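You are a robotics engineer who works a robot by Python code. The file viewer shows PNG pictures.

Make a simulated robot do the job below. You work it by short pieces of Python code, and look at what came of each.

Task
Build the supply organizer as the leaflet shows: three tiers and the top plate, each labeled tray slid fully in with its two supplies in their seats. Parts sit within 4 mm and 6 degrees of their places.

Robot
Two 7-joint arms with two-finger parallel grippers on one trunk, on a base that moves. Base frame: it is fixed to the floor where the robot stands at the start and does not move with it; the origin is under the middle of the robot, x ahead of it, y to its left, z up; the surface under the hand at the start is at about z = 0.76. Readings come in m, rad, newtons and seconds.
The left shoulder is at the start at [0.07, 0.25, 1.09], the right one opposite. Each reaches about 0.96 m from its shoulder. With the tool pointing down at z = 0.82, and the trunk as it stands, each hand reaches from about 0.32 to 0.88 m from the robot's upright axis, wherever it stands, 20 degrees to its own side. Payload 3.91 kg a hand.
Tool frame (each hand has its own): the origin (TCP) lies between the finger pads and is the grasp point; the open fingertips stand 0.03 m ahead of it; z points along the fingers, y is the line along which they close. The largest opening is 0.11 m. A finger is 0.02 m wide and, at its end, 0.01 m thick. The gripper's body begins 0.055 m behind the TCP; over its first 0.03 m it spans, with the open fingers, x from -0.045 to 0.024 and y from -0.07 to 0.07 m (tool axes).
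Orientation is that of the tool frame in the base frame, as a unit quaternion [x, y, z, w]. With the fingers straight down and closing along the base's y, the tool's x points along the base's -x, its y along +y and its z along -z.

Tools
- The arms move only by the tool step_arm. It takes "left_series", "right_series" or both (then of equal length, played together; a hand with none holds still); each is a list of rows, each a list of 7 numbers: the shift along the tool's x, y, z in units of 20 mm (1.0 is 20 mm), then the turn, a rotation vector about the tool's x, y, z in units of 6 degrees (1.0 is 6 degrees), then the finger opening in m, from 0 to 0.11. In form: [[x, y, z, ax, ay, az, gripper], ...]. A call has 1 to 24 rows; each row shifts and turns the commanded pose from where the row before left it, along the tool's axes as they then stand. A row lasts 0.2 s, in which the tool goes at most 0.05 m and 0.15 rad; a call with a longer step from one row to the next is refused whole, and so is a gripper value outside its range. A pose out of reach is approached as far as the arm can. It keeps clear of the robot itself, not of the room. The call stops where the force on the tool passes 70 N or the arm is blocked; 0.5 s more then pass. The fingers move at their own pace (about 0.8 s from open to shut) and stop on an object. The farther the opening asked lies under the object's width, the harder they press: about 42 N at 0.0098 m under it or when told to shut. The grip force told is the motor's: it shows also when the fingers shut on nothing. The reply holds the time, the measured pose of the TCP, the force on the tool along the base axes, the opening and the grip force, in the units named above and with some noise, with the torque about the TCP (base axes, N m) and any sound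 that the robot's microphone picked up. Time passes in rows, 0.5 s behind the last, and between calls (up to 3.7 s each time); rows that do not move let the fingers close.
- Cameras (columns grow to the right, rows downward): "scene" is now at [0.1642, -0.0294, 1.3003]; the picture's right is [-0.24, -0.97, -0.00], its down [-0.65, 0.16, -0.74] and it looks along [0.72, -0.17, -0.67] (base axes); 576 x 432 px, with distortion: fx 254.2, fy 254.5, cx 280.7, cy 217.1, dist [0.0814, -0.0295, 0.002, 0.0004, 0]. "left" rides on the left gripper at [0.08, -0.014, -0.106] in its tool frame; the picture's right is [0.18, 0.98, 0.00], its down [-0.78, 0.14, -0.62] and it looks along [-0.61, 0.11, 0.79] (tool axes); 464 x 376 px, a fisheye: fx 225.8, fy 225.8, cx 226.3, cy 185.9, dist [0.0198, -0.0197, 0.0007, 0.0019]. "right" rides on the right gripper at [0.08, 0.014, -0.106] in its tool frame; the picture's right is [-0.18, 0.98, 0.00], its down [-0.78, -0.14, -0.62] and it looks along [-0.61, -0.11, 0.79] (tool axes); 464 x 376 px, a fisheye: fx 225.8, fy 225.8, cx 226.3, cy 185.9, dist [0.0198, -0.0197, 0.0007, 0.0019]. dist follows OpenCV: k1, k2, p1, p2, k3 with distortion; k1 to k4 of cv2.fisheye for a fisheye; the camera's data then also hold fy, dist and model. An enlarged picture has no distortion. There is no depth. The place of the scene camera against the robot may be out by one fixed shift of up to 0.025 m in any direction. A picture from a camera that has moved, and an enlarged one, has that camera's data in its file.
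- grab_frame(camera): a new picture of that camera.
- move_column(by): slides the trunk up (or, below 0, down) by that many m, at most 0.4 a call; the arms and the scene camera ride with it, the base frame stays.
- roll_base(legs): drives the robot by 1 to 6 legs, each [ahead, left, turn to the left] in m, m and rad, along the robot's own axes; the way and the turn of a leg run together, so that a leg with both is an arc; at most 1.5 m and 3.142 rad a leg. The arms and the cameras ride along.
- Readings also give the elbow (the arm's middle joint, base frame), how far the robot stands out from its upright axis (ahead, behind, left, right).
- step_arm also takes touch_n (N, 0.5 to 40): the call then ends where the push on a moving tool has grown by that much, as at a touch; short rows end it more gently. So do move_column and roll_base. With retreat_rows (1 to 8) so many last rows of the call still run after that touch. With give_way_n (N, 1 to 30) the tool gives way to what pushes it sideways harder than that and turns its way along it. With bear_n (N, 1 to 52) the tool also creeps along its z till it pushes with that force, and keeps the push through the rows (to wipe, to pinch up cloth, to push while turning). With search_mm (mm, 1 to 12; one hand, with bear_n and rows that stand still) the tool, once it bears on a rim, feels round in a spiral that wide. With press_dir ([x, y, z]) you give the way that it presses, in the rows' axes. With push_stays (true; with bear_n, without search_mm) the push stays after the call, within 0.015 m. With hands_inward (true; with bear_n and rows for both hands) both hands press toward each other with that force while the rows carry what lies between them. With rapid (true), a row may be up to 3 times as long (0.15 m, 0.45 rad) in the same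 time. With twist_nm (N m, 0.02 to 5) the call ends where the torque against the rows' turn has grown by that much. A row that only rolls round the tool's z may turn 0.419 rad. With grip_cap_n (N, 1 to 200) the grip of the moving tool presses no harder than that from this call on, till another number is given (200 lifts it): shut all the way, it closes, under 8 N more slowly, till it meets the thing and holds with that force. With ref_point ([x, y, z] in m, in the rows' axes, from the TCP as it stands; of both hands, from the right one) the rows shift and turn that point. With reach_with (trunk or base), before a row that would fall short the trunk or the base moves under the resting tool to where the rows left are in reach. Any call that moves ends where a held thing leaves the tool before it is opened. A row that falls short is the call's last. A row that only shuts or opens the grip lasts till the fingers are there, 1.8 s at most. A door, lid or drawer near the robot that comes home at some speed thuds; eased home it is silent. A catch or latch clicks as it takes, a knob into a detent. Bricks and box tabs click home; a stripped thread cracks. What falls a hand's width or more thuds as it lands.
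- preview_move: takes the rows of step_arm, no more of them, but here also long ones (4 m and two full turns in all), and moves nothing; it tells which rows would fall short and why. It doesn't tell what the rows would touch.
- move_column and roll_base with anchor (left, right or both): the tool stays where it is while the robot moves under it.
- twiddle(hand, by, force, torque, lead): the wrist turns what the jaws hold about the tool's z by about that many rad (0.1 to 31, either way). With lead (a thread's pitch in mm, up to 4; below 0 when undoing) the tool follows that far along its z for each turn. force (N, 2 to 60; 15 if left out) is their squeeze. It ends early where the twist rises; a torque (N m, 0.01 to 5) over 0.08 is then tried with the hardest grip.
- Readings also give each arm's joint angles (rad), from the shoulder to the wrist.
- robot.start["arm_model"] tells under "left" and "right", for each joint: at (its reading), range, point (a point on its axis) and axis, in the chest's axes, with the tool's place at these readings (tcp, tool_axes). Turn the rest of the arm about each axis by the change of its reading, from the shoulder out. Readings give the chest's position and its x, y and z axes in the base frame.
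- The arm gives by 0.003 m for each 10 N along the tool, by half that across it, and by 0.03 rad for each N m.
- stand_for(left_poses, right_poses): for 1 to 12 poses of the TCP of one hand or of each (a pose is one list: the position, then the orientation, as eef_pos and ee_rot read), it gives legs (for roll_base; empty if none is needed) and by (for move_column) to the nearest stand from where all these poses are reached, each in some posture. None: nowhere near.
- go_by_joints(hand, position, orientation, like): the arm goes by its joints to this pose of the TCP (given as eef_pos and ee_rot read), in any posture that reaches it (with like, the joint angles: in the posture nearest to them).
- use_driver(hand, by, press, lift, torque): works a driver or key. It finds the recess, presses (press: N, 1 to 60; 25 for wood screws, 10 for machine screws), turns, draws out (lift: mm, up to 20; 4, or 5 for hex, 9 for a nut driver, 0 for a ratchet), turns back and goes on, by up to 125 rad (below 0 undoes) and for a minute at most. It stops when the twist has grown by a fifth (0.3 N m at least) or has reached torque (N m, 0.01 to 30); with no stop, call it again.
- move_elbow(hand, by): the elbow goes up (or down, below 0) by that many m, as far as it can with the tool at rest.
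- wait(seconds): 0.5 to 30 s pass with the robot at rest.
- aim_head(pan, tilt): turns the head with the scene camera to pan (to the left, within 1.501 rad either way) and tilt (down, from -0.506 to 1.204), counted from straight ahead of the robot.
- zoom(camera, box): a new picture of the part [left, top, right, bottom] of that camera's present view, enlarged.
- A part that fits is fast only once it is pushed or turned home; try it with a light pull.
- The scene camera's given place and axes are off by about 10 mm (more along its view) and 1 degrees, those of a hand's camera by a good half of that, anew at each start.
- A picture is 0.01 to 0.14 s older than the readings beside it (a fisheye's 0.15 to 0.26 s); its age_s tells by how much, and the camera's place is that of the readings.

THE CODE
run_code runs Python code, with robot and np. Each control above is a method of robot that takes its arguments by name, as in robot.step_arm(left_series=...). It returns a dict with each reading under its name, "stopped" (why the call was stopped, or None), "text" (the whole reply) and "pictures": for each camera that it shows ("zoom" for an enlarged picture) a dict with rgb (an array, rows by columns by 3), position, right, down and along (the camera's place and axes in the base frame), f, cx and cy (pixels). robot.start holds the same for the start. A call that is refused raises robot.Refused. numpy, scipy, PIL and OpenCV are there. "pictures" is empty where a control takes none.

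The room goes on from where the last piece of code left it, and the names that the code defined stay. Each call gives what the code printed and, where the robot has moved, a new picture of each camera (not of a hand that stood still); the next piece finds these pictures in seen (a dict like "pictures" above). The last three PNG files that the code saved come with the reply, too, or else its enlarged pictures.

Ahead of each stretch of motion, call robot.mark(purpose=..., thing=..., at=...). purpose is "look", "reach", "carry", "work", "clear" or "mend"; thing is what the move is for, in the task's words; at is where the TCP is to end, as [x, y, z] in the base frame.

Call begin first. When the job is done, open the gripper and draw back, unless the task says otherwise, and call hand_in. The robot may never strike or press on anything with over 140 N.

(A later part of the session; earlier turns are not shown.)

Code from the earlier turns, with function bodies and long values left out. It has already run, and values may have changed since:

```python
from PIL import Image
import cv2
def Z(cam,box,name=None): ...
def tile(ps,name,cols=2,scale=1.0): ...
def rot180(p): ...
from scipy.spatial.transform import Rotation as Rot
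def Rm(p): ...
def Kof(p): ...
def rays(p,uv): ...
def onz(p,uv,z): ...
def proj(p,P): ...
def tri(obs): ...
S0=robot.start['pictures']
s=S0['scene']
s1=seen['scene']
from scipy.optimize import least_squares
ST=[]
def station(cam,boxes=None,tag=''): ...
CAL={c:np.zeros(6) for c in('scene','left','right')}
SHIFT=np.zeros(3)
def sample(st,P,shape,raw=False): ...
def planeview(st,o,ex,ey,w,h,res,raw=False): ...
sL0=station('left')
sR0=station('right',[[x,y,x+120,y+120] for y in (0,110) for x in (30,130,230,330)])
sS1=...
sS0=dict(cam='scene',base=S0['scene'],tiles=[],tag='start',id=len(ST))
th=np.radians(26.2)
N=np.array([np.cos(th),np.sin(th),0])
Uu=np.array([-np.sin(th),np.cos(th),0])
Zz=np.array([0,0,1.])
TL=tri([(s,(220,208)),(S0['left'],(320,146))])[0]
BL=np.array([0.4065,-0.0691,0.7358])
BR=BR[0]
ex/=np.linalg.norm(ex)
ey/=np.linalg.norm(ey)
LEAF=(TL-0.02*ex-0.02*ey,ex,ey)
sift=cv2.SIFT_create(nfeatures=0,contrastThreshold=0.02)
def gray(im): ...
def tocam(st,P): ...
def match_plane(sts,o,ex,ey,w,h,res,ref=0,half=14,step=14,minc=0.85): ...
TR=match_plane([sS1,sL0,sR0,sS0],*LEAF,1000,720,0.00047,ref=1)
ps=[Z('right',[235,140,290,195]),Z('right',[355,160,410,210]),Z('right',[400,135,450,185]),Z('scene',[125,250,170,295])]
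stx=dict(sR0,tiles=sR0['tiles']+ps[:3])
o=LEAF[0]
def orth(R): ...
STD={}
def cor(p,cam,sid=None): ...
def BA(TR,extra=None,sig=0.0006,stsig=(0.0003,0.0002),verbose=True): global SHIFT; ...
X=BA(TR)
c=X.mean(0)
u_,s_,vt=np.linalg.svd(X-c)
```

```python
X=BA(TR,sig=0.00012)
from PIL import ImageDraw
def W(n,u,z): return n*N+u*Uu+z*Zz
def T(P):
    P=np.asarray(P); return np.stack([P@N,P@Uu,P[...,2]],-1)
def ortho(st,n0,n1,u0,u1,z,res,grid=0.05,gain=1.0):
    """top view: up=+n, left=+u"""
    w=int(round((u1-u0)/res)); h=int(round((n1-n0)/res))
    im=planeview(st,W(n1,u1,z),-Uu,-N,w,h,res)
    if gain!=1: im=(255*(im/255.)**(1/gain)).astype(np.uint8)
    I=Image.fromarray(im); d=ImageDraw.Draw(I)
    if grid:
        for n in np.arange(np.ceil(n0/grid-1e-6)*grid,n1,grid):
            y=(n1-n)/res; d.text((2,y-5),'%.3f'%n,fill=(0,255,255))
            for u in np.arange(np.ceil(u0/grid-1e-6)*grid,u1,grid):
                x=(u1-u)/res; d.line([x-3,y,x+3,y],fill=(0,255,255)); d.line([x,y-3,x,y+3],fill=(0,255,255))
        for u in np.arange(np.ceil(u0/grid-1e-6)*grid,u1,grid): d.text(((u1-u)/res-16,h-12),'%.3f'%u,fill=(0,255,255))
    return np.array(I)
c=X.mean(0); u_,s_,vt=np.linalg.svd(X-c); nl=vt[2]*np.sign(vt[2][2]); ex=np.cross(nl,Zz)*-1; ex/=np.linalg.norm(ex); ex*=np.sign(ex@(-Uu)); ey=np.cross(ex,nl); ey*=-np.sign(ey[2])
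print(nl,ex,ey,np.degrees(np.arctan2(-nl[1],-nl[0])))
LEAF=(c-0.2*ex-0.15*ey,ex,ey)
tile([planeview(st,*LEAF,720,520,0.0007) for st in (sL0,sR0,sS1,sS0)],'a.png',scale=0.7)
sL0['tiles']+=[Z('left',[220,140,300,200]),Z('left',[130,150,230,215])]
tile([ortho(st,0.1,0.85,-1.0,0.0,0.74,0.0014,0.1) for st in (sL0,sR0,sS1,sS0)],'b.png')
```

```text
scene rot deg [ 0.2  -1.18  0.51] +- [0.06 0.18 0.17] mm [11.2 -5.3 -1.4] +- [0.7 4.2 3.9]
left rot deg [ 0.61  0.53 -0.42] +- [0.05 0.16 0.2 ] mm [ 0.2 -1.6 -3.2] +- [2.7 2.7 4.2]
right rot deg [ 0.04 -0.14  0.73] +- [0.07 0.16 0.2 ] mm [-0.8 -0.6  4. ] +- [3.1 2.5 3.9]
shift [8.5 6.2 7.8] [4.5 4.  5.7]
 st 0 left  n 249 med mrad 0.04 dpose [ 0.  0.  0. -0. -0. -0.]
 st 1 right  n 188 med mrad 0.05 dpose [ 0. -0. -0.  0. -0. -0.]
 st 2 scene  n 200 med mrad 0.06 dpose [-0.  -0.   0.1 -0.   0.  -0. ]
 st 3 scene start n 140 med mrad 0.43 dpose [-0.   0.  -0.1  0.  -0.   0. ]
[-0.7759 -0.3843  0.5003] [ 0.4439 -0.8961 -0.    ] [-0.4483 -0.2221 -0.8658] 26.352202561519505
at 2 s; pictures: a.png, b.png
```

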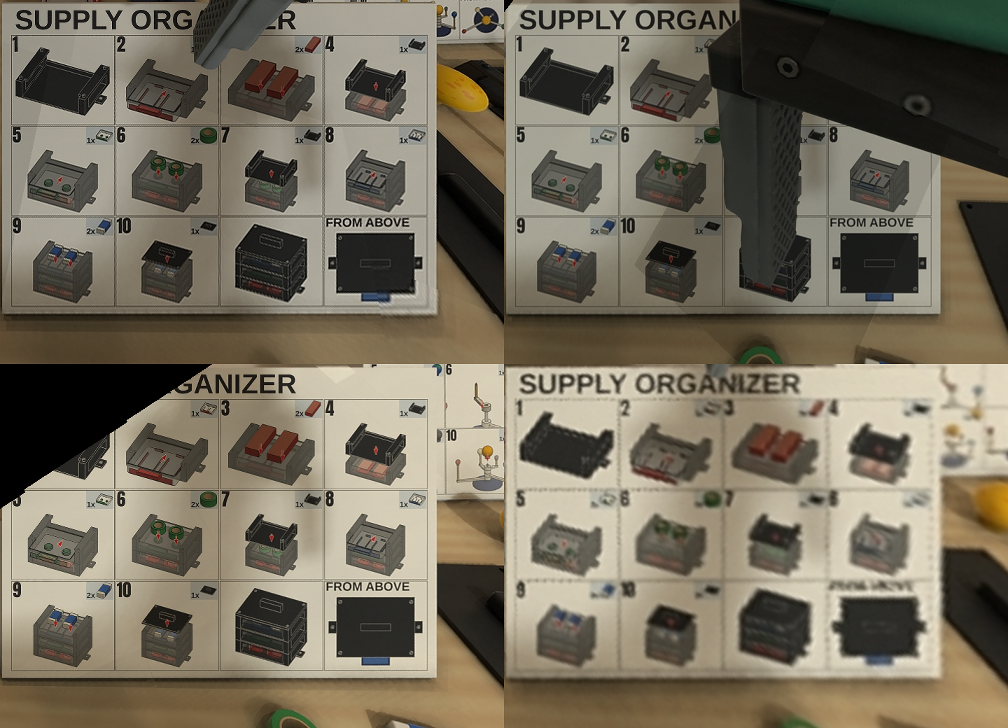

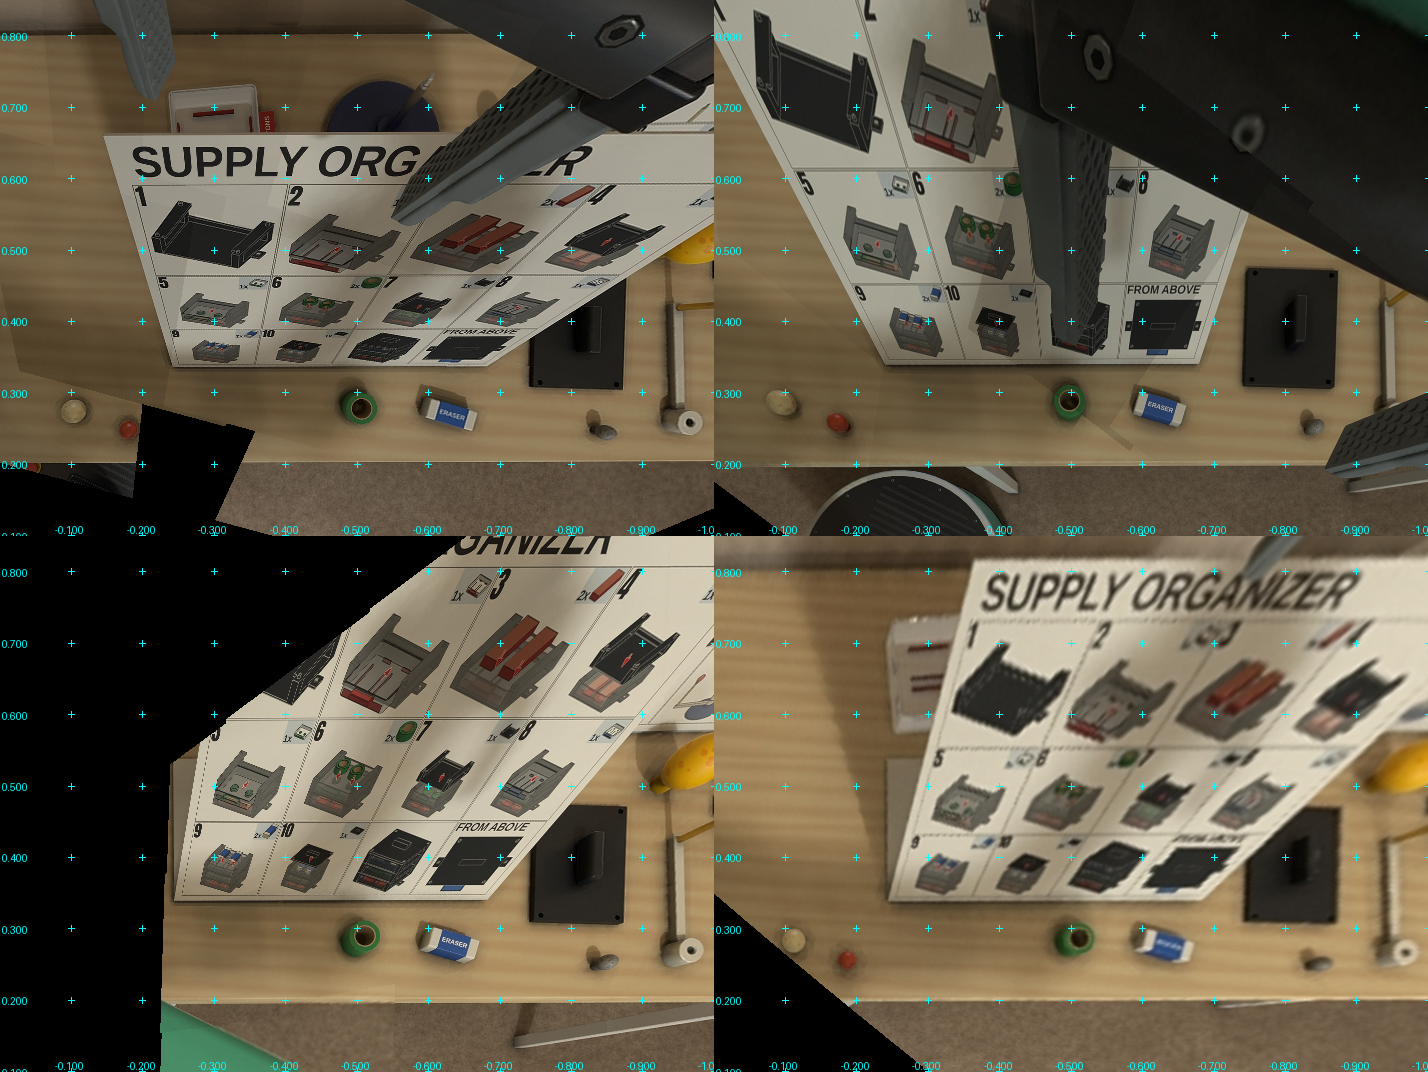

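```python
AM=robot.start['arm_model']
def fk(hand,q,chest=None,axes=None):
    m=AM[hand]; R=np.eye(3); t=np.zeros(3); pts=[]
    for i in range(7):
        p=np.array(m['point'][i]); a=np.array(m['axis'][i]); a/=np.linalg.norm(a)
        pts.append(R@p+t); Ri=Rot.from_rotvec(a*(q[i]-m['at'][i])).as_matrix()
        t=t+R@(p-Ri@p); R=R@Ri
    pts.append(R@np.array(m['tcp'])+t); Rt=R@orth(np.array(m['tool_axes']).T); pts=np.array(pts)
    if chest is not None: pts=pts@axes.T+chest; Rt=axes@Rt
    return pts,Rt
def toolR(yaw_deg,pitch_deg=0):
    """fingers down; tool x (camera side) at table-frame angle yaw (0=+n, 90=+u); pitch>0 tips the fingers away from the camera side"""
    a=th+np.radians(yaw_deg); x=np.array([np.cos(a),np.sin(a),0]); z=np.array([0,0,-1.]); R=np.stack([x,np.cross(z,x),z],1)
    return R@Rot.from_rotvec([0,-np.radians(pitch_deg),0]).as_matrix()
def row(p0,R0,p1,R1,g):
    return list(R0.T@(p1-p0)/0.02)+list(Rot.from_matrix(R0.T@R1).as_rotvec()/np.radians(6))+[float(g)]
last=r=robot.start
pL=np.array(r['left_eef_pos']); RL=Rot.from_quat(r['left_ee_rot']).as_matrix()
p1=W(0.65,-0.365,1.08); R1=toolR(-90); p2=W(0.65,-0.365,0.785)
pv=robot.preview_move(left_series=[row(pL,RL,p1,R1,0.08),row(p1,R1,p2,R1,0.08)])
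print(pv)
print(T(fk('left',r['left_joint angles'],np.array(r['chest position']),np.array(r['chest axes']).T)[0]))
print(T(fk('right',r['right_joint angles'],np.array(r['chest position']),np.array(r['chest axes']).T)[0]))
print(r['left_elbow'],T(np.array(r['left_elbow'])))
```

```text
{'stopped': None, 'text': 'every row is in reach', 'every row is in reach': '', 'pictures': {}}
[[ 0.1401  0.1246  1.0904]
 [ 0.1735  0.1925  1.0905]
 [ 0.2804  0.1443  1.1159]
 [ 0.5208  0.0146  1.1805]
 [ 0.5123 -0.0989  1.2184]
 [ 0.4531 -0.332   1.2924]
 [ 0.4532 -0.332   1.2374]
 [ 0.4535 -0.3322  1.1024]]
[[-0.0139 -0.1883  1.0905]
 [-0.0472 -0.2562  1.0904]
 [-0.0986 -0.3537  1.1377]
 [-0.2006 -0.5873  1.2552]
 [-0.0829 -0.5871  1.2784]
 [ 0.1645 -0.5503  1.3056]
 [ 0.1645 -0.5504  1.2506]
 [ 0.1646 -0.5505  1.1156]]
[0.4586, 0.2424, 1.1795] [0.5185 0.015  1.1795]
at 2 s; pictures: scene
```

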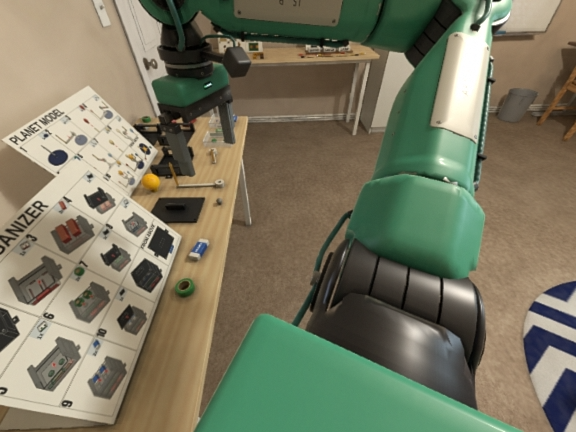

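```python
def ik(hand,q0,p,R,chest,axes,elbow_z=None,it=60):
    q=np.array(q0,float); rg=np.array(AM[hand]['range'])
    def f(q):
        P,Rt=fk(hand,q,chest,axes); e=np.r_[P[-1]-p,0.3*Rot.from_matrix(Rt@R.T).as_rotvec()]
        return e if elbow_z is None else np.r_[e,0.1*(P[3,2]-elbow_z)]
    for k in range(it):
        e=f(q)
        if np.linalg.norm(e)<1e-5: break
        J=np.stack([(f(q+1e-5*d)-e)/1e-5 for d in np.eye(7)],1)
        dq=-J.T@np.linalg.solve(J@J.T+1e-5*np.eye(len(e)),e); dq*=min(1,0.15/np.abs(dq).max())
        q=np.clip(q+dq,rg[:,0]+0.02,rg[:,1]-0.02)
    return q,np.linalg.norm(f(q)[:6])
g1,g2=np.meshgrid(np.linspace(0,1,45),np.linspace(0,1,30))
LEAFP=np.stack([0.34+0.153*g2.ravel(),-0.243-0.437*g1.ravel(),0.74+0.265*g2.ravel()],1)
def segd(P,a,b):
    t=np.clip((P-a)@(b-a)/((b-a)@(b-a)),0,1); return np.linalg.norm(P-a-t[:,None]*(b-a),axis=1).min()
def clear(Pw,obs):
    P=T(Pw); return [round(segd(obs,P[i],P[i+1]),3) for i in (2,3,4,5,6)]
def stand(n,u,hd,dz=0):
    return W(n,u,1.09+dz),Rot.from_euler('z',th+np.radians(hd)).as_matrix()
q0=r['left_joint angles']
for n,u,hd,dz in [(0,0,-26.5,0),(0,0,-26.5,0.1),(0,0,-45,0.15),(0,0,-55,0.2),(0,-0.7,0,0.2),(0,-0.7,0,0.3),(-0.03,-0.7,0,0.25),(0,-0.95,0,0.15)]:
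    ch,ax=stand(n,u,hd,dz); q=q0
    for z in np.linspace(1.1,0.785,6): q,e=ik('left',q,W(0.65,-0.365,z),R1,ch,ax)
    P,_=fk('left',q,ch,ax); print((n,u,hd,dz),'err',round(e,4),'q',q.round(2),'elbow',T(P[3]).round(3),clear(P,LEAFP))
    for dzz in (-0.05,0.05):
        q2,e=ik('left',q,W(0.65,-0.365,0.785),R1,ch,ax,elbow_z=P[3,2]+dzz); P2,_=fk('left',q2,ch,ax); print('      ',round(e,4),T(P2[3]).round(3),clear(P2,LEAFP))
```

```text
(0, 0, -26.5, 0) err 0.0 q [ 1.41 -0.1  -1.61  0.62 -1.64  1.43 -0.38] elbow [ 0.495 -0.033  1.028] [np.float64(0.211), np.float64(0.126), np.float64(0.1), np.float64(0.16), np.float64(0.179)]
       0.0 [ 0.478 -0.037  0.978] [np.float64(0.206), np.float64(0.122), np.float64(0.096), np.float64(0.16), np.float64(0.179)]
       0.0 [ 0.49  -0.047  1.078] [np.float64(0.209), np.float64(0.123), np.float64(0.097), np.float64(0.16), np.float64(0.179)]
(0, 0, -26.5, 0.1) err 0.0 q [ 1.27 -0.25 -1.62  0.29 -1.68  1.3  -0.55] elbow [ 0.447 -0.072  1.076] [np.float64(0.191), np.float64(0.097), np.float64(0.073), np.float64(0.16), np.float64(0.179)]
       0.0403 [ 0.419 -0.082  1.041] [np.float64(0.181), np.float64(0.074), np.float64(0.047), np.float64(0.159), np.float64(0.173)]
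       0.0901 [ 0.44  -0.094  1.121] [np.float64(0.196), np.float64(0.105), np.float64(0.08), np.float64(0.145), np.float64(0.151)]
(0, 0, -45, 0.15) err 0.0 q [ 1.2   0.38 -1.61  0.94 -1.75  1.23 -0.19] elbow [ 0.566 -0.027  1.102] [np.float64(0.248), np.float64(0.167), np.float64(0.133), np.float64(0.16), np.float64(0.179)]
       0.0 [ 0.546 -0.018  1.052] [np.float64(0.236), np.float64(0.154), np.float64(0.123), np.float64(0.16), np.float64(0.179)]
       0.0 [ 0.572 -0.049  1.152] [np.float64(0.256), np.float64(0.176), np.float64(0.14), np.float64(0.16), np.float64(0.179)]
(0, 0, -55, 0.2) err 0.0 q [ 1.1   0.61 -1.6   1.05 -1.77  1.13 -0.12] elbow [ 0.592 -0.037  1.137] [np.float64(0.264), np.float64(0.184), np.float64(0.146), np.float64(0.16), np.float64(0.179)]
       0.0 [ 0.572 -0.021  1.087] [np.float64(0.25), np.float64(0.168), np.float64(0.134), np.float64(0.16), np.float64(0.179)]
       0.0 [ 0.599 -0.066  1.187] [np.float64(0.275), np.float64(0.196), np.float64(0.151), np.float64(0.16), np.float64(0.179)]
(0, -0.7, 0, 0.2) err 0.0 q [ 1.08  0.68 -1.58  1.15 -1.81  1.13 -1.04] elbow [ 0.353 -0.214  1.137] [np.float64(0.195), np.float64(0.087), np.float64(0.049), np.float64(0.16), np.float64(0.179)]
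       0.0 [ 0.327 -0.222  1.087] [np.float64(0.186), np.float64(0.071), np.float64(0.021), np.float64(0.16), np.float64(0.179)]
       0.0 [ 0.382 -0.223  1.187] [np.float64(0.214), np.float64(0.116), np.float64(0.077), np.float64(0.16), np.float64(0.179)]
(0, -0.7, 0, 0.3) err 0.0 q [ 0.95  0.51 -1.58  0.83 -1.79  0.99 -1.19] elbow [ 0.359 -0.269  1.183] [np.float64(0.223), np.float64(0.115), np.float64(0.067), np.float64(0.16), np.float64(0.179)]
       0.0 [ 0.325 -0.283  1.133] [np.float64(0.211), np.float64(0.095), np.float64(0.038), np.float64(0.16), np.float64(0.179)]
       0.0 [ 0.396 -0.284  1.233] [np.float64(0.247), np.float64(0.148), np.float64(0.094), np.float64(0.16), np.float64(0.179)]
(-0.03, -0.7, 0, 0.25) err 0.0 q [ 1.03  0.52 -1.56  0.85 -1.77  1.07 -1.2 ] elbow [ 0.342 -0.266  1.156] [np.float64(0.214), np.float64(0.103), np.float64(0.054), np.float64(0.16), np.float64(0.179)]
       0.0 [ 0.315 -0.279  1.106] [np.float64(0.205), np.float64(0.088), np.float64(0.026), np.float64(0.16), np.float64(0.179)]
       0.0 [ 0.374 -0.279  1.206] [np.float64(0.234), np.float64(0.132), np.float64(0.081), np.float64(0.16), np.float64(0.179)]
(0, -0.95, 0, 0.15) err 0.0 q [ 1.1   0.87 -1.47  0.82 -1.61  1.17 -1.63] elbow [ 0.311 -0.405  1.119] [np.float64(0.215), np.float64(0.1), np.float64(0.033), np.float64(0.16), np.float64(0.179)]
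       0.0 [ 0.295 -0.418  1.069] [np.float64(0.203), np.float64(0.089), np.float64(0.008), np.float64(0.16), np.float64(0.179)]
       0.0 [ 0.338 -0.412  1.169] [np.float64(0.226), np.float64(0.119), np.float64(0.06), np.float64(0.16), np.float64(0.179)]
at 2 s; pictures: none, as the robot has not moved
```

```python
from scipy.spatial.transform import Slerp
last=dict(robot.start); LOG=[]
def upd(r):
    global last
    if 'left_eef_pos' in r: last=r; LOG.append({k:v for k,v in r.items() if k!='pictures'})
    return r
def pose(h): return np.array(last[h+'_eef_pos']),Rot.from_quat(last[h+'_ee_rot']).as_matrix()
def yawpitch(R):
    x=T(R[:,0]); z=T(R[:,2]); return np.degrees(np.arctan2(x[1],x[0])),z
def show(r=None,hands=('left','right')):
    r=r or last
    print('t',r['time'],'stopped',r['stopped'],'base',r['robot x, y, heading'],'chest z',r['chest position'][2])
    for h in hands:
        R=Rot.from_quat(r[h+'_ee_rot']).as_matrix(); y,z=yawpitch(R)
        print(' ',h,'T',T(np.array(r[h+'_eef_pos'])).round(4),'yaw %.2f'%y,'z',z.round(3),'F',T(np.array(r[h+'_ft_force'])).round(1),'M',T(np.array(r[h+'_torque'])).round(2),'w',r[h+'_width'],'gf',r[h+'_grasp_force'],'elb',T(np.array(r[h+'_elbow'])).round(3),'q',np.round(r[h+'_joint angles'],2))
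    known=('time','left_','right_','trunk','robot x','stands','chest','head pan')
    for l in r['text'].split('\n'):
        if not l.startswith(known): print('  >',l)
GRIP={'left':0.11,'right':0.11}
def plan(h,wps,v=0.04,w=0.13,blend=0.04,nrows=None,start=None,ease=True):
    """wps: (pos, R or None, grip or None); smooth path with rounded corners and eased ends"""
    p0,R0=start or pose(h); Ps=[p0];Rs=[R0];Gs=[GRIP[h]]
    for p,R,g in wps: Ps.append(np.asarray(p,float)); Rs.append(Rs[-1] if R is None else R); Gs.append(Gs[-1] if g is None else g)
    Ps=np.array(Ps); ro=Rot.from_matrix(np.array(Rs)); n=len(Ps)
    L=np.array([max(np.linalg.norm(Ps[i+1]-Ps[i])/v,(ro[i].inv()*ro[i+1]).magnitude()/w,1e-3) for i in range(n-1)]); S=np.r_[0,np.cumsum(L)]
    sl=Slerp(S,ro); lin=lambda s:np.array([np.interp(s,S,Ps[:,k]) for k in range(3)])
    def at(s):
        for i in range(1,n-1):
            d0=np.linalg.norm(Ps[i]-Ps[i-1]); d1=np.linalg.norm(Ps[i+1]-Ps[i])
            b0=L[i-1]*min(0.5,blend/max(d0,1e-6)); b1=L[i]*min(0.5,blend/max(d1,1e-6))
            if S[i]-b0<s<S[i]+b1:
                t=(s-S[i]+b0)/(b0+b1); return (1-t)**2*lin(S[i]-b0)+2*t*(1-t)*Ps[i]+t*t*lin(S[i]+b1)
        return lin(s)
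    m=nrows or int(np.ceil(S[-1]+(1.6 if ease else 0)))
    k=np.ones(m)
    if ease and m>=3: k[0]=0.55;k[-1]=0.35; k[-2]=0.75 if m>3 else 1
    ss=np.minimum(np.cumsum(k)/k.sum()*S[-1],S[-1]); rows=[];pp,RR=p0,R0;path=[]
    for s in ss:
        p=at(s); R=sl([s]).as_matrix()[0]; g=np.interp(s,S,Gs); rows.append(row(pp,RR,p,R,g)); pp,RR=p,R; path.append((p,R))
    return rows,path
def run(left=None,right=None,quiet=False,**kw):
    a={}
    if left is not None and right is not None:
        m=max(len(left),len(right)); left=left+[[0]*6+[left[-1][6]]]*(m-len(left)); right=right+[[0]*6+[right[-1][6]]]*(m-len(right))
    if left is not None: a['left_series']=[[float(x) for x in r_] for r_ in left]
    if right is not None: a['right_series']=[[float(x) for x in r_] for r_ in right]
    r=upd(robot.step_arm(**a,**kw))
    if left is not None: GRIP['left']=left[-1][6]
    if right is not None: GRIP['right']=right[-1][6]
    if not quiet: show(r,[h for h,s_ in(('left',left),('right',right)) if s_ is not None])
    return r
def mark(purpose,thing,at): robot.mark(purpose=purpose,thing=thing,at=[round(float(x),4) for x in at])
tgt=W(0.655,-0.36,0.96)
rows,path=plan('left',[(W(0.645,-0.355,1.08),toolR(-110),0.09),(tgt,toolR(-90),0.08)],blend=0.05)
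print(len(rows)); print(np.array([T(p) for p,R in path]).round(3))
print(robot.preview_move(left_series=rows)['text'])
mark('reach','crayons tray',tgt)
upd(robot.aim_head(pan=-0.05,tilt=0.65))
r=run(left=rows)
```

```text
18
[[ 0.463 -0.335  1.099]
 [ 0.477 -0.337  1.098]
 [ 0.491 -0.338  1.096]
 [ 0.505 -0.34   1.095]
 [ 0.519 -0.341  1.093]
 [ 0.533 -0.343  1.092]
 [ 0.547 -0.344  1.09 ]
 [ 0.561 -0.346  1.089]
 [ 0.575 -0.347  1.087]
 [ 0.589 -0.349  1.086]
 [ 0.606 -0.351  1.083]
 [ 0.623 -0.353  1.077]
 [ 0.635 -0.354  1.067]
 [ 0.644 -0.356  1.053]
 [ 0.649 -0.357  1.035]
 [ 0.652 -0.358  1.002]
 [ 0.654 -0.359  0.973]
 [ 0.655 -0.36   0.96 ]]
every row is in reach
t 8.0 stopped None base [0.0018, 0.0, -0.006] chest z 1.0886
  left T [ 0.6547 -0.3587  0.9604] yaw -90.05 z [ 0.001  0.003 -1.   ] F [1.1 0.1 0.3] M [-0.04 -0.02 -0.01] w 0.0805 gf 0.0 elb [ 0.513 -0.012  1.146] q [ 1.72 -0.04 -1.7   0.75 -1.38  1.59 -0.34]
  > left joints allow a turn about the tool's z of: [2.618, -3.316]
at 8 s; pictures: scene, left
```

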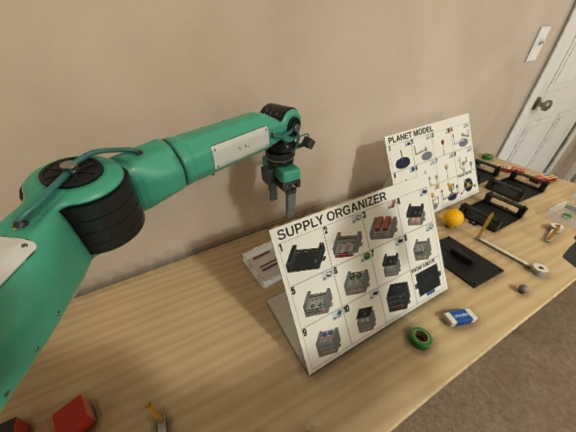

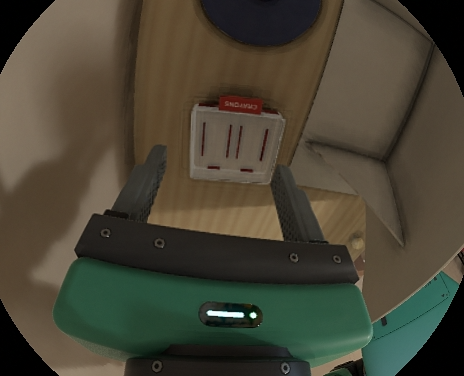

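```python
sL1=station('left',[[175,80,300,200],[205,85,280,130],[180,140,290,195],[190,0,330,70],[290,100,420,230],[130,130,200,230],[250,150,330,250]],'over tray')
sS2=station('scene',[[230,230,310,295],[265,200,365,290],[350,170,460,270],[280,280,380,380],[360,250,460,340],[380,105,490,200],[440,140,560,240],[400,230,560,350],[0,360,180,432],[245,135,325,225]],'over tray')
tile([sL1['tiles'][0],sL1['tiles'][1],sL1['tiles'][2],sS2['tiles'][0]],'a.png')
tile([ortho(st,0.56,0.74,-0.41,-0.21,0.742,0.0004,0.02,1.2) for st in (sL0,sL1,sS2)],'b.png',cols=3)
```

```text
at 8 s; pictures: a.png, b.png
```

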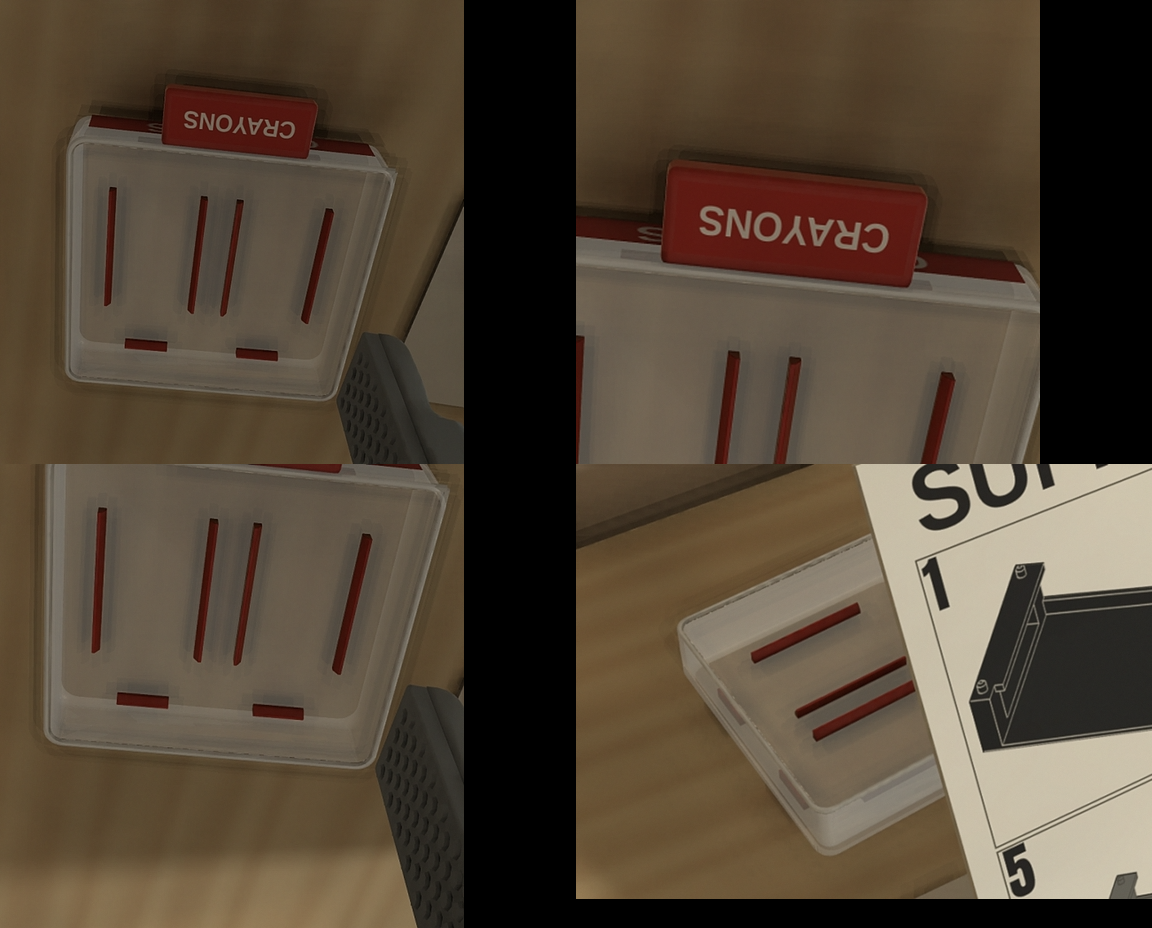

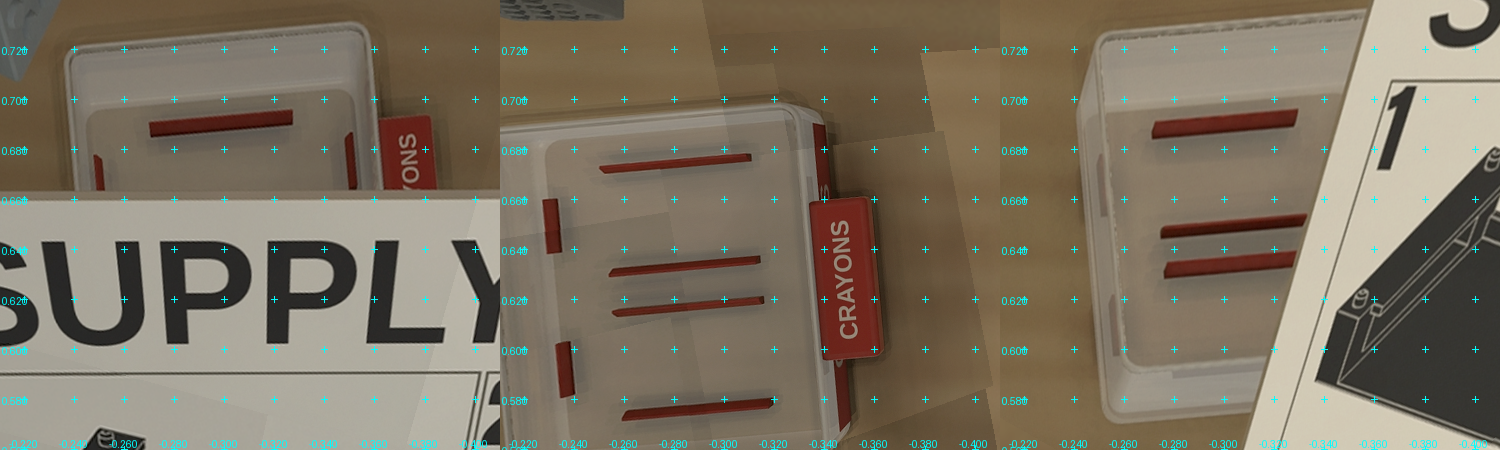

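```python
c=X.mean(0)
LEAF=(c-0.215*ex-0.15*ey,ex,ey)
TR=match_plane([sS1,sL0,sR0,sS0,sS2],*LEAF,940,680,0.00047,ref=4)
def otie(lst,n1,u1,z,res):
    return {st['id']:tocam(st,W(n1-y*res,u1-x*res,z)[None])[0] for st,(x,y) in lst}
MT=[otie([(sL0,(149.5,122)),(sL1,(99.5,168)),(sS2,(155,122))],0.74,-0.21,0.742,0.0004),
    otie([(sL0,(292,110)),(sL1,(246,153.5)),(sS2,(298,109))],0.74,-0.21,0.742,0.0004)]
def trit(t):
    A=np.zeros((3,3)); b=np.zeros(3); L=[]
    for i,d in t.items():
        q=cor(ST[i]['base'],ST[i]['cam']); d=Rm(q)@d; M=np.eye(3)-np.outer(d,d); A+=M; b+=M@q['position']; L.append((M,q['position']))
    P=np.linalg.solve(A,b); return T(P).round(4),[round(float(np.linalg.norm(M@(P-o)))*1e3,2) for M,o in L]
for t in MT: print(trit(t))
X=BA(TR,sig=0.00012)
for t in MT: print(trit(t))
sL1['pose']=pose('left'); sL1['w']=last['left_width']
sL0['pose']=(np.array(LOG[0]['left_eef_pos']) if False else np.array([0.5558,-0.0993,1.1]),Rot.from_quat([0,1,0.001,-0.001]).as_matrix()); sL0['w']=0.11
for st in (sL0,sL1):
    p,R=st['pose']; print(R.T@(st['base']['position']-p)); print(R.T@Rm(st['base']))
def padview(st,side,res=0.0001):
    p,R=st['pose']; o=p+R@np.array([-0.02,side*st['w']/2,-0.02])
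    im=planeview(st,o,R[:,0],R[:,2],400,600,res); im=(255*(im/255.)**0.7).astype(np.uint8)
    I=Image.fromarray(im); d=ImageDraw.Draw(I)
    d.line([100,0,100,500],fill=(0,255,255)); d.line([300,0,300,500],fill=(0,255,255)); d.line([100,500,300,500],fill=(0,255,255)); d.line([190,200,210,200],fill=(255,0,0)); d.line([200,190,200,210],fill=(255,0,0))
    return np.array(I)
tile([padview(st,sd) for st in (sL0,sL1) for sd in (-1,1)],'a.png',cols=4)
```

```text
station 2 sift 1150 ncc 321
station 0 sift 869 ncc 214
station 1 sift 641 ncc 266
station 3 sift 160 ncc 194
(array([ 0.6726, -0.2673,  0.7662]), [4.96, 2.88, 3.47])
(array([ 0.6774, -0.3216,  0.7663]), [4.54, 3.12, 3.03])
scene rot deg [ 0.17 -1.14  0.52] +- [0.03 0.16 0.14] mm [11.3 -3.   1.4] +- [0.6 2.8 2.8]
left rot deg [ 0.58  0.53 -0.38] +- [0.04 0.12 0.17] mm [-0.4 -1.9 -2.7] +- [2.7 2.6 4.2]
right rot deg [ 0.02 -0.21  0.78] +- [0.05 0.13 0.17] mm [-0.5 -0.9  4.3] +- [3.1 2.4 3.9]
shift [ 9.3  6.2 10.9] [4.4 4.  4.6]
 st 0 left  n 214 med mrad 0.06 dpose [ 0.  0.  0. -0. -0. -0.]
 st 1 right  n 266 med mrad 0.06 dpose [ 0. -0. -0.  0. -0. -0.]
 st 2 scene  n 321 med mrad 0.06 dpose [ 0.  -0.1  0.2  0.   0.   0.1]
 st 3 scene start n 194 med mrad 0.4 dpose [-0.   0.2 -0.3 -0.1 -0.1 -0. ]
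 st 5 scene over tray n 383 med mrad 0.06 dpose [ 0.  -0.2  0.1  0.1  0.1 -0. ]
(array([ 0.6728, -0.2679,  0.7664]), [5.0, 3.32, 3.39])
(array([ 0.6776, -0.3221,  0.7665]), [4.65, 3.64, 2.98])
[ 0.0802 -0.0134 -0.106 ]
[[ 0.1796 -0.7757 -0.6051]
 [ 0.9838  0.1404  0.1118]
 [-0.0018 -0.6153  0.7882]]
[ 0.0791 -0.0154 -0.1063]
[[ 0.1816 -0.7758 -0.6043]
 [ 0.9834  0.1417  0.1135]
 [-0.0025 -0.6149  0.7886]]
at 8 s; pictures: a.png
```

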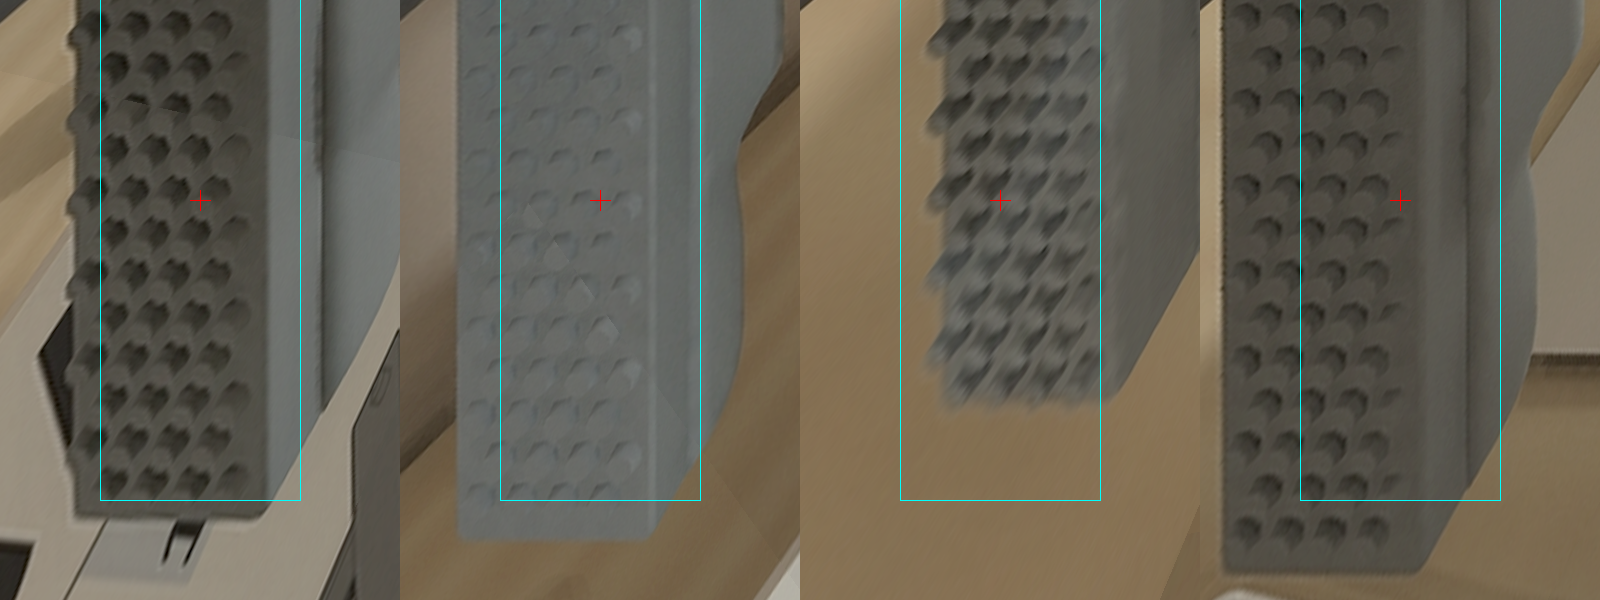

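```python
print(r['pictures'].keys())
print(seen['left']['position'],sL1['base']['position'],robot.grab_frame(camera='left')['pictures']['left']['position'])
print(Rm(seen['left'])); print(Rm(sL1['base'])); print(last['left_eef_pos'],last['left_ee_rot'])
for h in('left','right'):
    p=np.array(robot.start[h+'_eef_pos']); R=Rot.from_quat(robot.start[h+'_ee_rot']).as_matrix(); q=S0[h]
    print(h,R.T@(q['position']-p)); print(R.T@Rm(q))
```

```text
dict_keys([])
[ 0.7945 -0.0973  1.0665] [ 0.7945 -0.0973  1.0665] [ 0.7945 -0.0973  1.0665]
[[-0.8027 -0.4687 -0.3687]
 [-0.5964  0.6323  0.4946]
 [ 0.0014  0.6169 -0.787 ]]
[[-0.8027 -0.4687 -0.3687]
 [-0.5964  0.6323  0.4946]
 [ 0.0014  0.6169 -0.787 ]]
[0.7458, -0.0328, 0.9604] [0.849, -0.529, -0.001, -0.001]
left [ 0.0802 -0.0133 -0.1059]
[[ 0.1796 -0.7751 -0.6059]
 [ 0.9838  0.1411  0.111 ]
 [-0.0006 -0.6159  0.7878]]
right [ 0.0811  0.015  -0.1053]
[[-0.177  -0.7775 -0.6036]
 [ 0.9843 -0.1406 -0.1075]
 [-0.0013 -0.613   0.7901]]
at 8 s; pictures: none, as the robot has not moved
```

```python
def mount(s):
    R=Rot.from_euler('z',s*10.25,degrees=True).as_matrix(); t=np.radians(37.95)
    R0=np.array([[0,1,0],[-np.cos(t),0,-np.sin(t)],[-np.sin(t),0,np.cos(t)]]).T
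    return R@R0,np.array([0.0798,s*0.0144,-0.106])
MNT={'left':mount(-1),'right':mount(1)}
def toolof(p,cam):
    Rc=orth(Rm(p)); R=Rc@MNT[cam][0].T; return np.asarray(p['position'])-R@MNT[cam][1],R
def padray(st,side,x,y,res=0.0001):
    p,R=st['pose']; return tocam(st,(p+R@np.array([-0.02+x*res,side*st['w']/2,-0.02+y*res]))[None])[0]
FP=[]  # finger corner observations: cam, ray, side, xsign, opening
for st,side,pts in [(sL0,-1,[(74,517),(266,517)]),(sL0,1,[(58,540),(252,540)]),(sL1,-1,[(145,403),(305,400)]),(sL1,1,[(23,573),(220,573)])]:
    for sx,(x,y) in zip((-1,1),pts): FP.append(('left',padray(st,side,x,y),side,sx,0.11 if st is sL0 else 0.08))
def fres(cal,cam,a,d,tip=0.03):
    Rm_,t=MNT[cam]; Rc=Rm_@Rot.from_rotvec(cal[:3]).as_matrix(); o=t+Rm_@cal[3:6]; out=[]
    for c_,ray,side,sx,w in FP:
        if c_!=cam: continue
        v=Rc.T@(np.array([sx*a,side*(w/2+d),tip])-o); out.append(np.cross(v,ray))
    return np.array(out)
rr=least_squares(lambda x:np.r_[fres(x,'left',x[6],x[7]).ravel()/0.0001,(x[:3]-CAL['left'][:3])/0.003,x[3:6]/0.01],np.r_[CAL['left'],0.01,0.0])
print(np.degrees(rr.x[:3]),rr.x[3:]*1e3,np.sqrt(np.diag(np.linalg.inv(rr.jac.T@rr.jac)))*1e3); print(fres(rr.x,'left',*rr.x[6:])*1e3)
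FA,FD=rr.x[6:]
def fextra(x): return np.r_[fres(x[6:12],'left',FA,FD).ravel(),fres(x[12:18],'right',FA,FD).ravel()]/0.0002
sL1['weak']=True
X=BA(TR,extra=fextra,sig=0.00012)
for t in MT: print(trit(t))
```

```text
[ 0.5392  0.5459 -0.3808] [  2.1947  -2.8361 -13.1389   9.7171   1.8531] [2.8645 2.6152 0.7978 0.4893 0.4989 0.8383 0.0649 0.2446]
[[-0.0715 -0.0031 -0.0262]
 [ 0.4363  0.0096  0.1614]
 [-0.0917 -0.1451  0.0258]
 [ 0.2776  0.0447 -0.0836]
 [ 0.3809  0.0089  0.1045]
 [-0.8188 -0.027  -0.2254]
 [-0.1725 -0.0106  0.0338]
 [ 0.0458  0.1311  0.0023]]
scene rot deg [ 0.17 -1.16  0.51] +- [0.03 0.07 0.06] mm [11.3 -3.9 -0.6] +- [0.4 2.8 2.6]
left rot deg [ 0.58  0.54 -0.39] +- [0.04 0.06 0.07] mm [  2.2  -2.7 -13.1] +- [0.2 0.1 0.2]
right rot deg [ 0.02 -0.19  0.77] +- [0.05 0.07 0.07] mm [ 2.  -1.4 -5.7] +- [2.9 0.9 0.8]
shift [ 5.2  6.6 15.8] [3.7 1.4 3.8]
 st 0 left  n 214 med mrad 0.06 dpose [-0.  0.  0.  0. -0. -0.]
 st 1 right  n 266 med mrad 0.06 dpose [ 0. -0. -0. -0.  0.  0.]
 st 2 scene  n 321 med mrad 0.06 dpose [ 0.  -0.1  0.2  0.   0.   0.1]
 st 3 scene start n 194 med mrad 0.4 dpose [-0.1  0.2 -0.3 -0.1 -0.1 -0. ]
 st 5 scene over tray n 383 med mrad 0.06 dpose [ 0.  -0.2  0.1  0.1  0.1 -0. ]
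(array([ 0.6727, -0.2663,  0.7655]), [1.79, 0.88, 1.42])
(array([ 0.678 , -0.3217,  0.765 ]), [1.31, 0.69, 1.07])
at 8 s; pictures: none, as the robot has not moved
```

```python
tile([ortho(st,0.63,0.71,-0.39,-0.31,0.787,0.00016,0.01,1.3) for st in (sL0,sL1,sS2)]+[ortho(st,0.62,0.70,-0.33,-0.25,0.765,0.00016,0.01,1.3) for st in (sL0,sL1,sS2)],'a.png',cols=3)
```

```text
at 8 s; pictures: a.png
```

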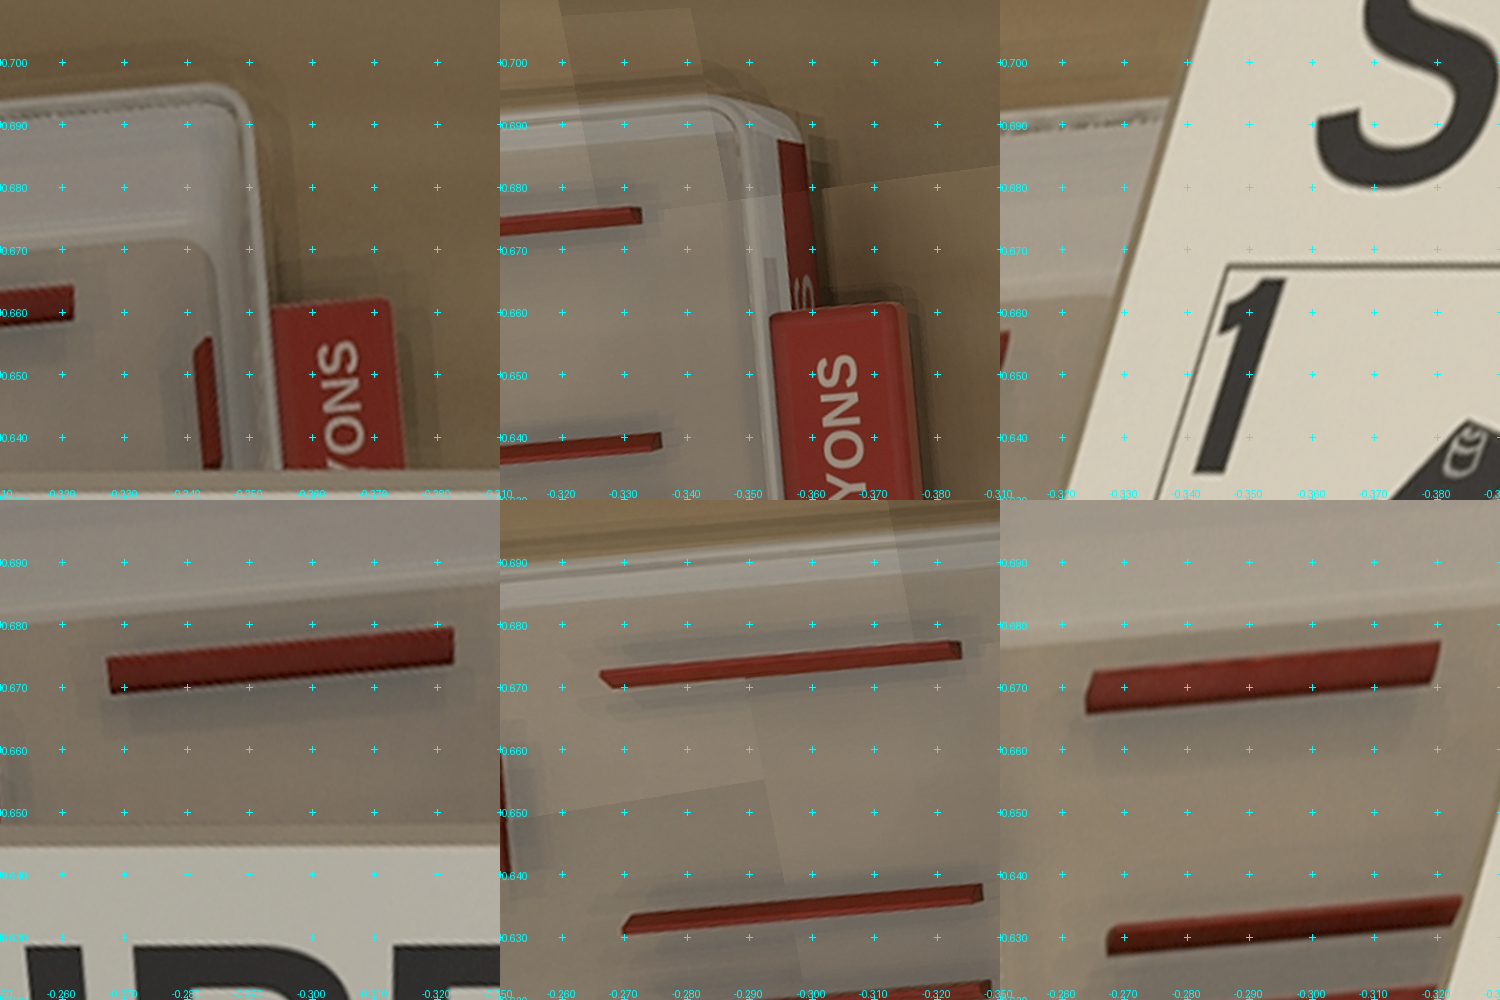

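```python
MT=[otie([(sL0,(344,436)),(sL1,(343,451))],0.71,-0.31,0.787,0.00016),otie([(sL0,(338,358)),(sL1,(337,372))],0.71,-0.31,0.787,0.00016)]
MT+=[otie(l,0.70,-0.25,0.765,0.00016) for l in ([(sL0,(106,158)),(sL1,(99,172)),(sS2,(93,171))],[(sL0,(453,127)),(sL1,(455,141)),(sS2,(441,140))],[(sL1,(129,415)),(sS2,(114,425))],[(sL1,(477,383)),(sS2,(462,394))])]
FX=np.array([FA,FD])
def BA(TR,sig=0.00012,stsig=(0.0005,0.0004),verbose=True,extra=None):
    global SHIFT,FX
    ti=np.array([k for k,t in enumerate(TR) for i in t]); si=np.array([i for t in TR for i in t]); D=np.array([t[i] for t in TR for i in t])
    ids=sorted(set(si)); cams=['scene','left','right']
    w=np.array([ST[i].get('wt',1.0 if ST[i]['tiles'] else 0.2) for i in si])
    R0={i:orth(Rm(ST[i]['base'])) for i in ids}; P0={i:np.asarray(ST[i]['base']['position']) for i in ids}
    idx=np.array([ids.index(i) for i in si]); nT=len(TR)
    from scipy.sparse import csr_matrix
    Sm=csr_matrix((np.ones(len(ti)),(ti,np.arange(len(ti)))))
    def model(x):
        Rs=[];Ps=[]; Rc=Rot.from_rotvec(x[:18].reshape(3,6)[:,:3]).as_matrix(); E=x[23:].reshape(-1,6); Re=Rot.from_rotvec(E[:,:3]).as_matrix()
        for n,i in enumerate(ids):
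            c=cams.index(ST[i]['cam'])
            Rs.append(Re[n]@R0[i]@Rc[c]); Ps.append(P0[i]+R0[i]@x[6*c+3:6*c+6]+(x[18:21] if c==0 else 0)+E[n,3:])
        Rs=np.array(Rs)[idx]; O=np.array(Ps)[idx]; d=np.einsum('nij,nj->ni',Rs,D)
        M=np.eye(3)-d[:,:,None]*d[:,None,:]; ww=w**2; MO=np.einsum('nij,nj->ni',M,O)
        for it in range(2):
            A=(Sm@(M.reshape(-1,9)*ww[:,None])).reshape(-1,3,3); b=Sm@(MO*ww[:,None])
            X=np.linalg.solve(A+1e-12*np.eye(3),b[...,None])[...,0]; v=X[ti]-O; dist=np.linalg.norm(v,axis=1); ww=(w/dist)**2
        return X,np.cross(v/dist[:,None],d)
    pri=np.r_[[0.011]*3,0.006,0.006,0.010,([0.007]*3+[0.0035,0.0035,0.007])*2,[0.010]*3,0.001,0.001,np.concatenate([[ST[i].get('sig',stsig)[0]]*3+[ST[i].get('sig',stsig)[1]]*3 for i in ids])]
    xm=np.zeros(len(pri)); xm[21]=0.01
    def f(x):
        X,e=model(x); e=e*w[:,None]/sig; n=np.linalg.norm(e,axis=1,keepdims=True)/2; e=e*np.sqrt(np.log1p(n**2+1e-12))/(n+1e-6)
        fe=np.r_[fres(x[6:12],'left',*x[21:23]).ravel(),fres(x[12:18],'right',*x[21:23]).ravel()]/0.0003
        return np.r_[e.ravel()*0.7,(x-xm)/pri,fe,extra(x) if extra else []]
    x0=np.r_[CAL['scene'],CAL['left'],CAL['right'],SHIFT,FX,np.concatenate([STD.get(i,np.zeros(6)) for i in ids])]
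    r=least_squares(f,x0,x_scale=pri,method='lm',max_nfev=40*len(x0))
    x=r.x; X,e=model(x); cov=np.linalg.inv(r.jac.T@r.jac); sd=np.sqrt(np.diag(cov))
    for c,k in enumerate(cams):
        CAL[k]=x[6*c:6*c+6].copy()
        if verbose: print(k,'rot deg',np.degrees(CAL[k][:3]).round(2),'+-',np.degrees(sd[6*c:6*c+3]).round(2),'mm',(CAL[k][3:]*1e3).round(1),'+-',(sd[6*c+3:6*c+6]*1e3).round(1))
    SHIFT=x[18:21].copy(); FX=x[21:23].copy()
    for n,i in enumerate(ids): STD[i]=x[23+6*n:29+6*n].copy()
    if verbose:
        print('shift',(SHIFT*1e3).round(1),(sd[18:21]*1e3).round(1),'finger',FX*1e3,sd[21:23]*1e3)
        for n,i in enumerate(ids): print(' st',i,ST[i]['cam'],ST[i]['tag'],'n',(si==i).sum(),'med mrad',np.median(np.linalg.norm(e[si==i],axis=1)*1e3).round(2),'dpose',(STD[i]*1e3).round(1))
    return X
TRL=TR[::4]
X=BA(TRL+MT)
for t in MT: print(trit(t))
print(fres(CAL['left'],'left',*FX)*1e3)
Image.fromarray(ortho(sL1,0.55,0.71,-0.39,-0.22,0.789,0.00018,0.01,1.3)).save('a.png')
```

```text
scene rot deg [ 0.16 -1.16  0.51] +- [0.04 0.09 0.08] mm [10.8 -2.4 -2.8] +- [0.7 3.7 3.3]
left rot deg [ 0.62  0.55 -0.39] +- [0.05 0.08 0.09] mm [  2.1  -2.9 -10.2] +- [0.3 0.2 1.2]
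right rot deg [ 0.07 -0.19  0.75] +- [0.07 0.09 0.1 ] mm [ 9.5  0.5 -1.5] +- [1.4 0.9 1.7]
shift [15.8  3.6 11. ] [1.9 1.3 5.1] finger [9.5489 0.9925] [0.1387 0.3506]
 st 0 left  n 50 med mrad 0.05 dpose [-0.1 -0.1 -0.1 -0.1 -0.2  0.3]
 st 1 right  n 64 med mrad 0.05 dpose [ 0.   0.  -0.1  0.   0.1  0. ]
 st 2 scene  n 80 med mrad 0.05 dpose [ 0.1  0.1  0.2 -0.   0.1  0.1]
 st 3 scene start n 47 med mrad 0.41 dpose [-0.1  0.1 -0.2 -0.  -0.2 -0.1]
 st 4 left over tray n 6 med mrad 0.16 dpose [-0.1 -0.1  0.1  0.   0.1 -0.3]
 st 5 scene over tray n 100 med mrad 0.06 dpose [ 0.2 -0.2  0.   0.1  0.1  0. ]
(array([ 0.6382, -0.3648,  0.7895]), [0.1, 0.1])
(array([ 0.6506, -0.3638,  0.7894]), [0.07, 0.07])
(array([ 0.6721, -0.2679,  0.768 ]), [0.12, 0.23, 0.35])
(array([ 0.6772, -0.3231,  0.7674]), [0.45, 0.3, 0.15])
(array([ 0.6335, -0.2717,  0.7661]), [0.42, 0.42])
(array([ 0.6385, -0.3267,  0.7661]), [0.51, 0.51])
[[-0.0945  0.097  -0.0251]
 [ 0.3938  0.0996  0.164 ]
 [-0.0527 -0.272   0.0156]
 [ 0.2965 -0.0783 -0.1002]
 [ 0.3922 -0.1409  0.0951]
 [-0.7964 -0.1813 -0.2467]
 [-0.1729  0.1024  0.0347]
 [ 0.0259  0.2431  0.0179]]
at 8 s; pictures: a.png
```

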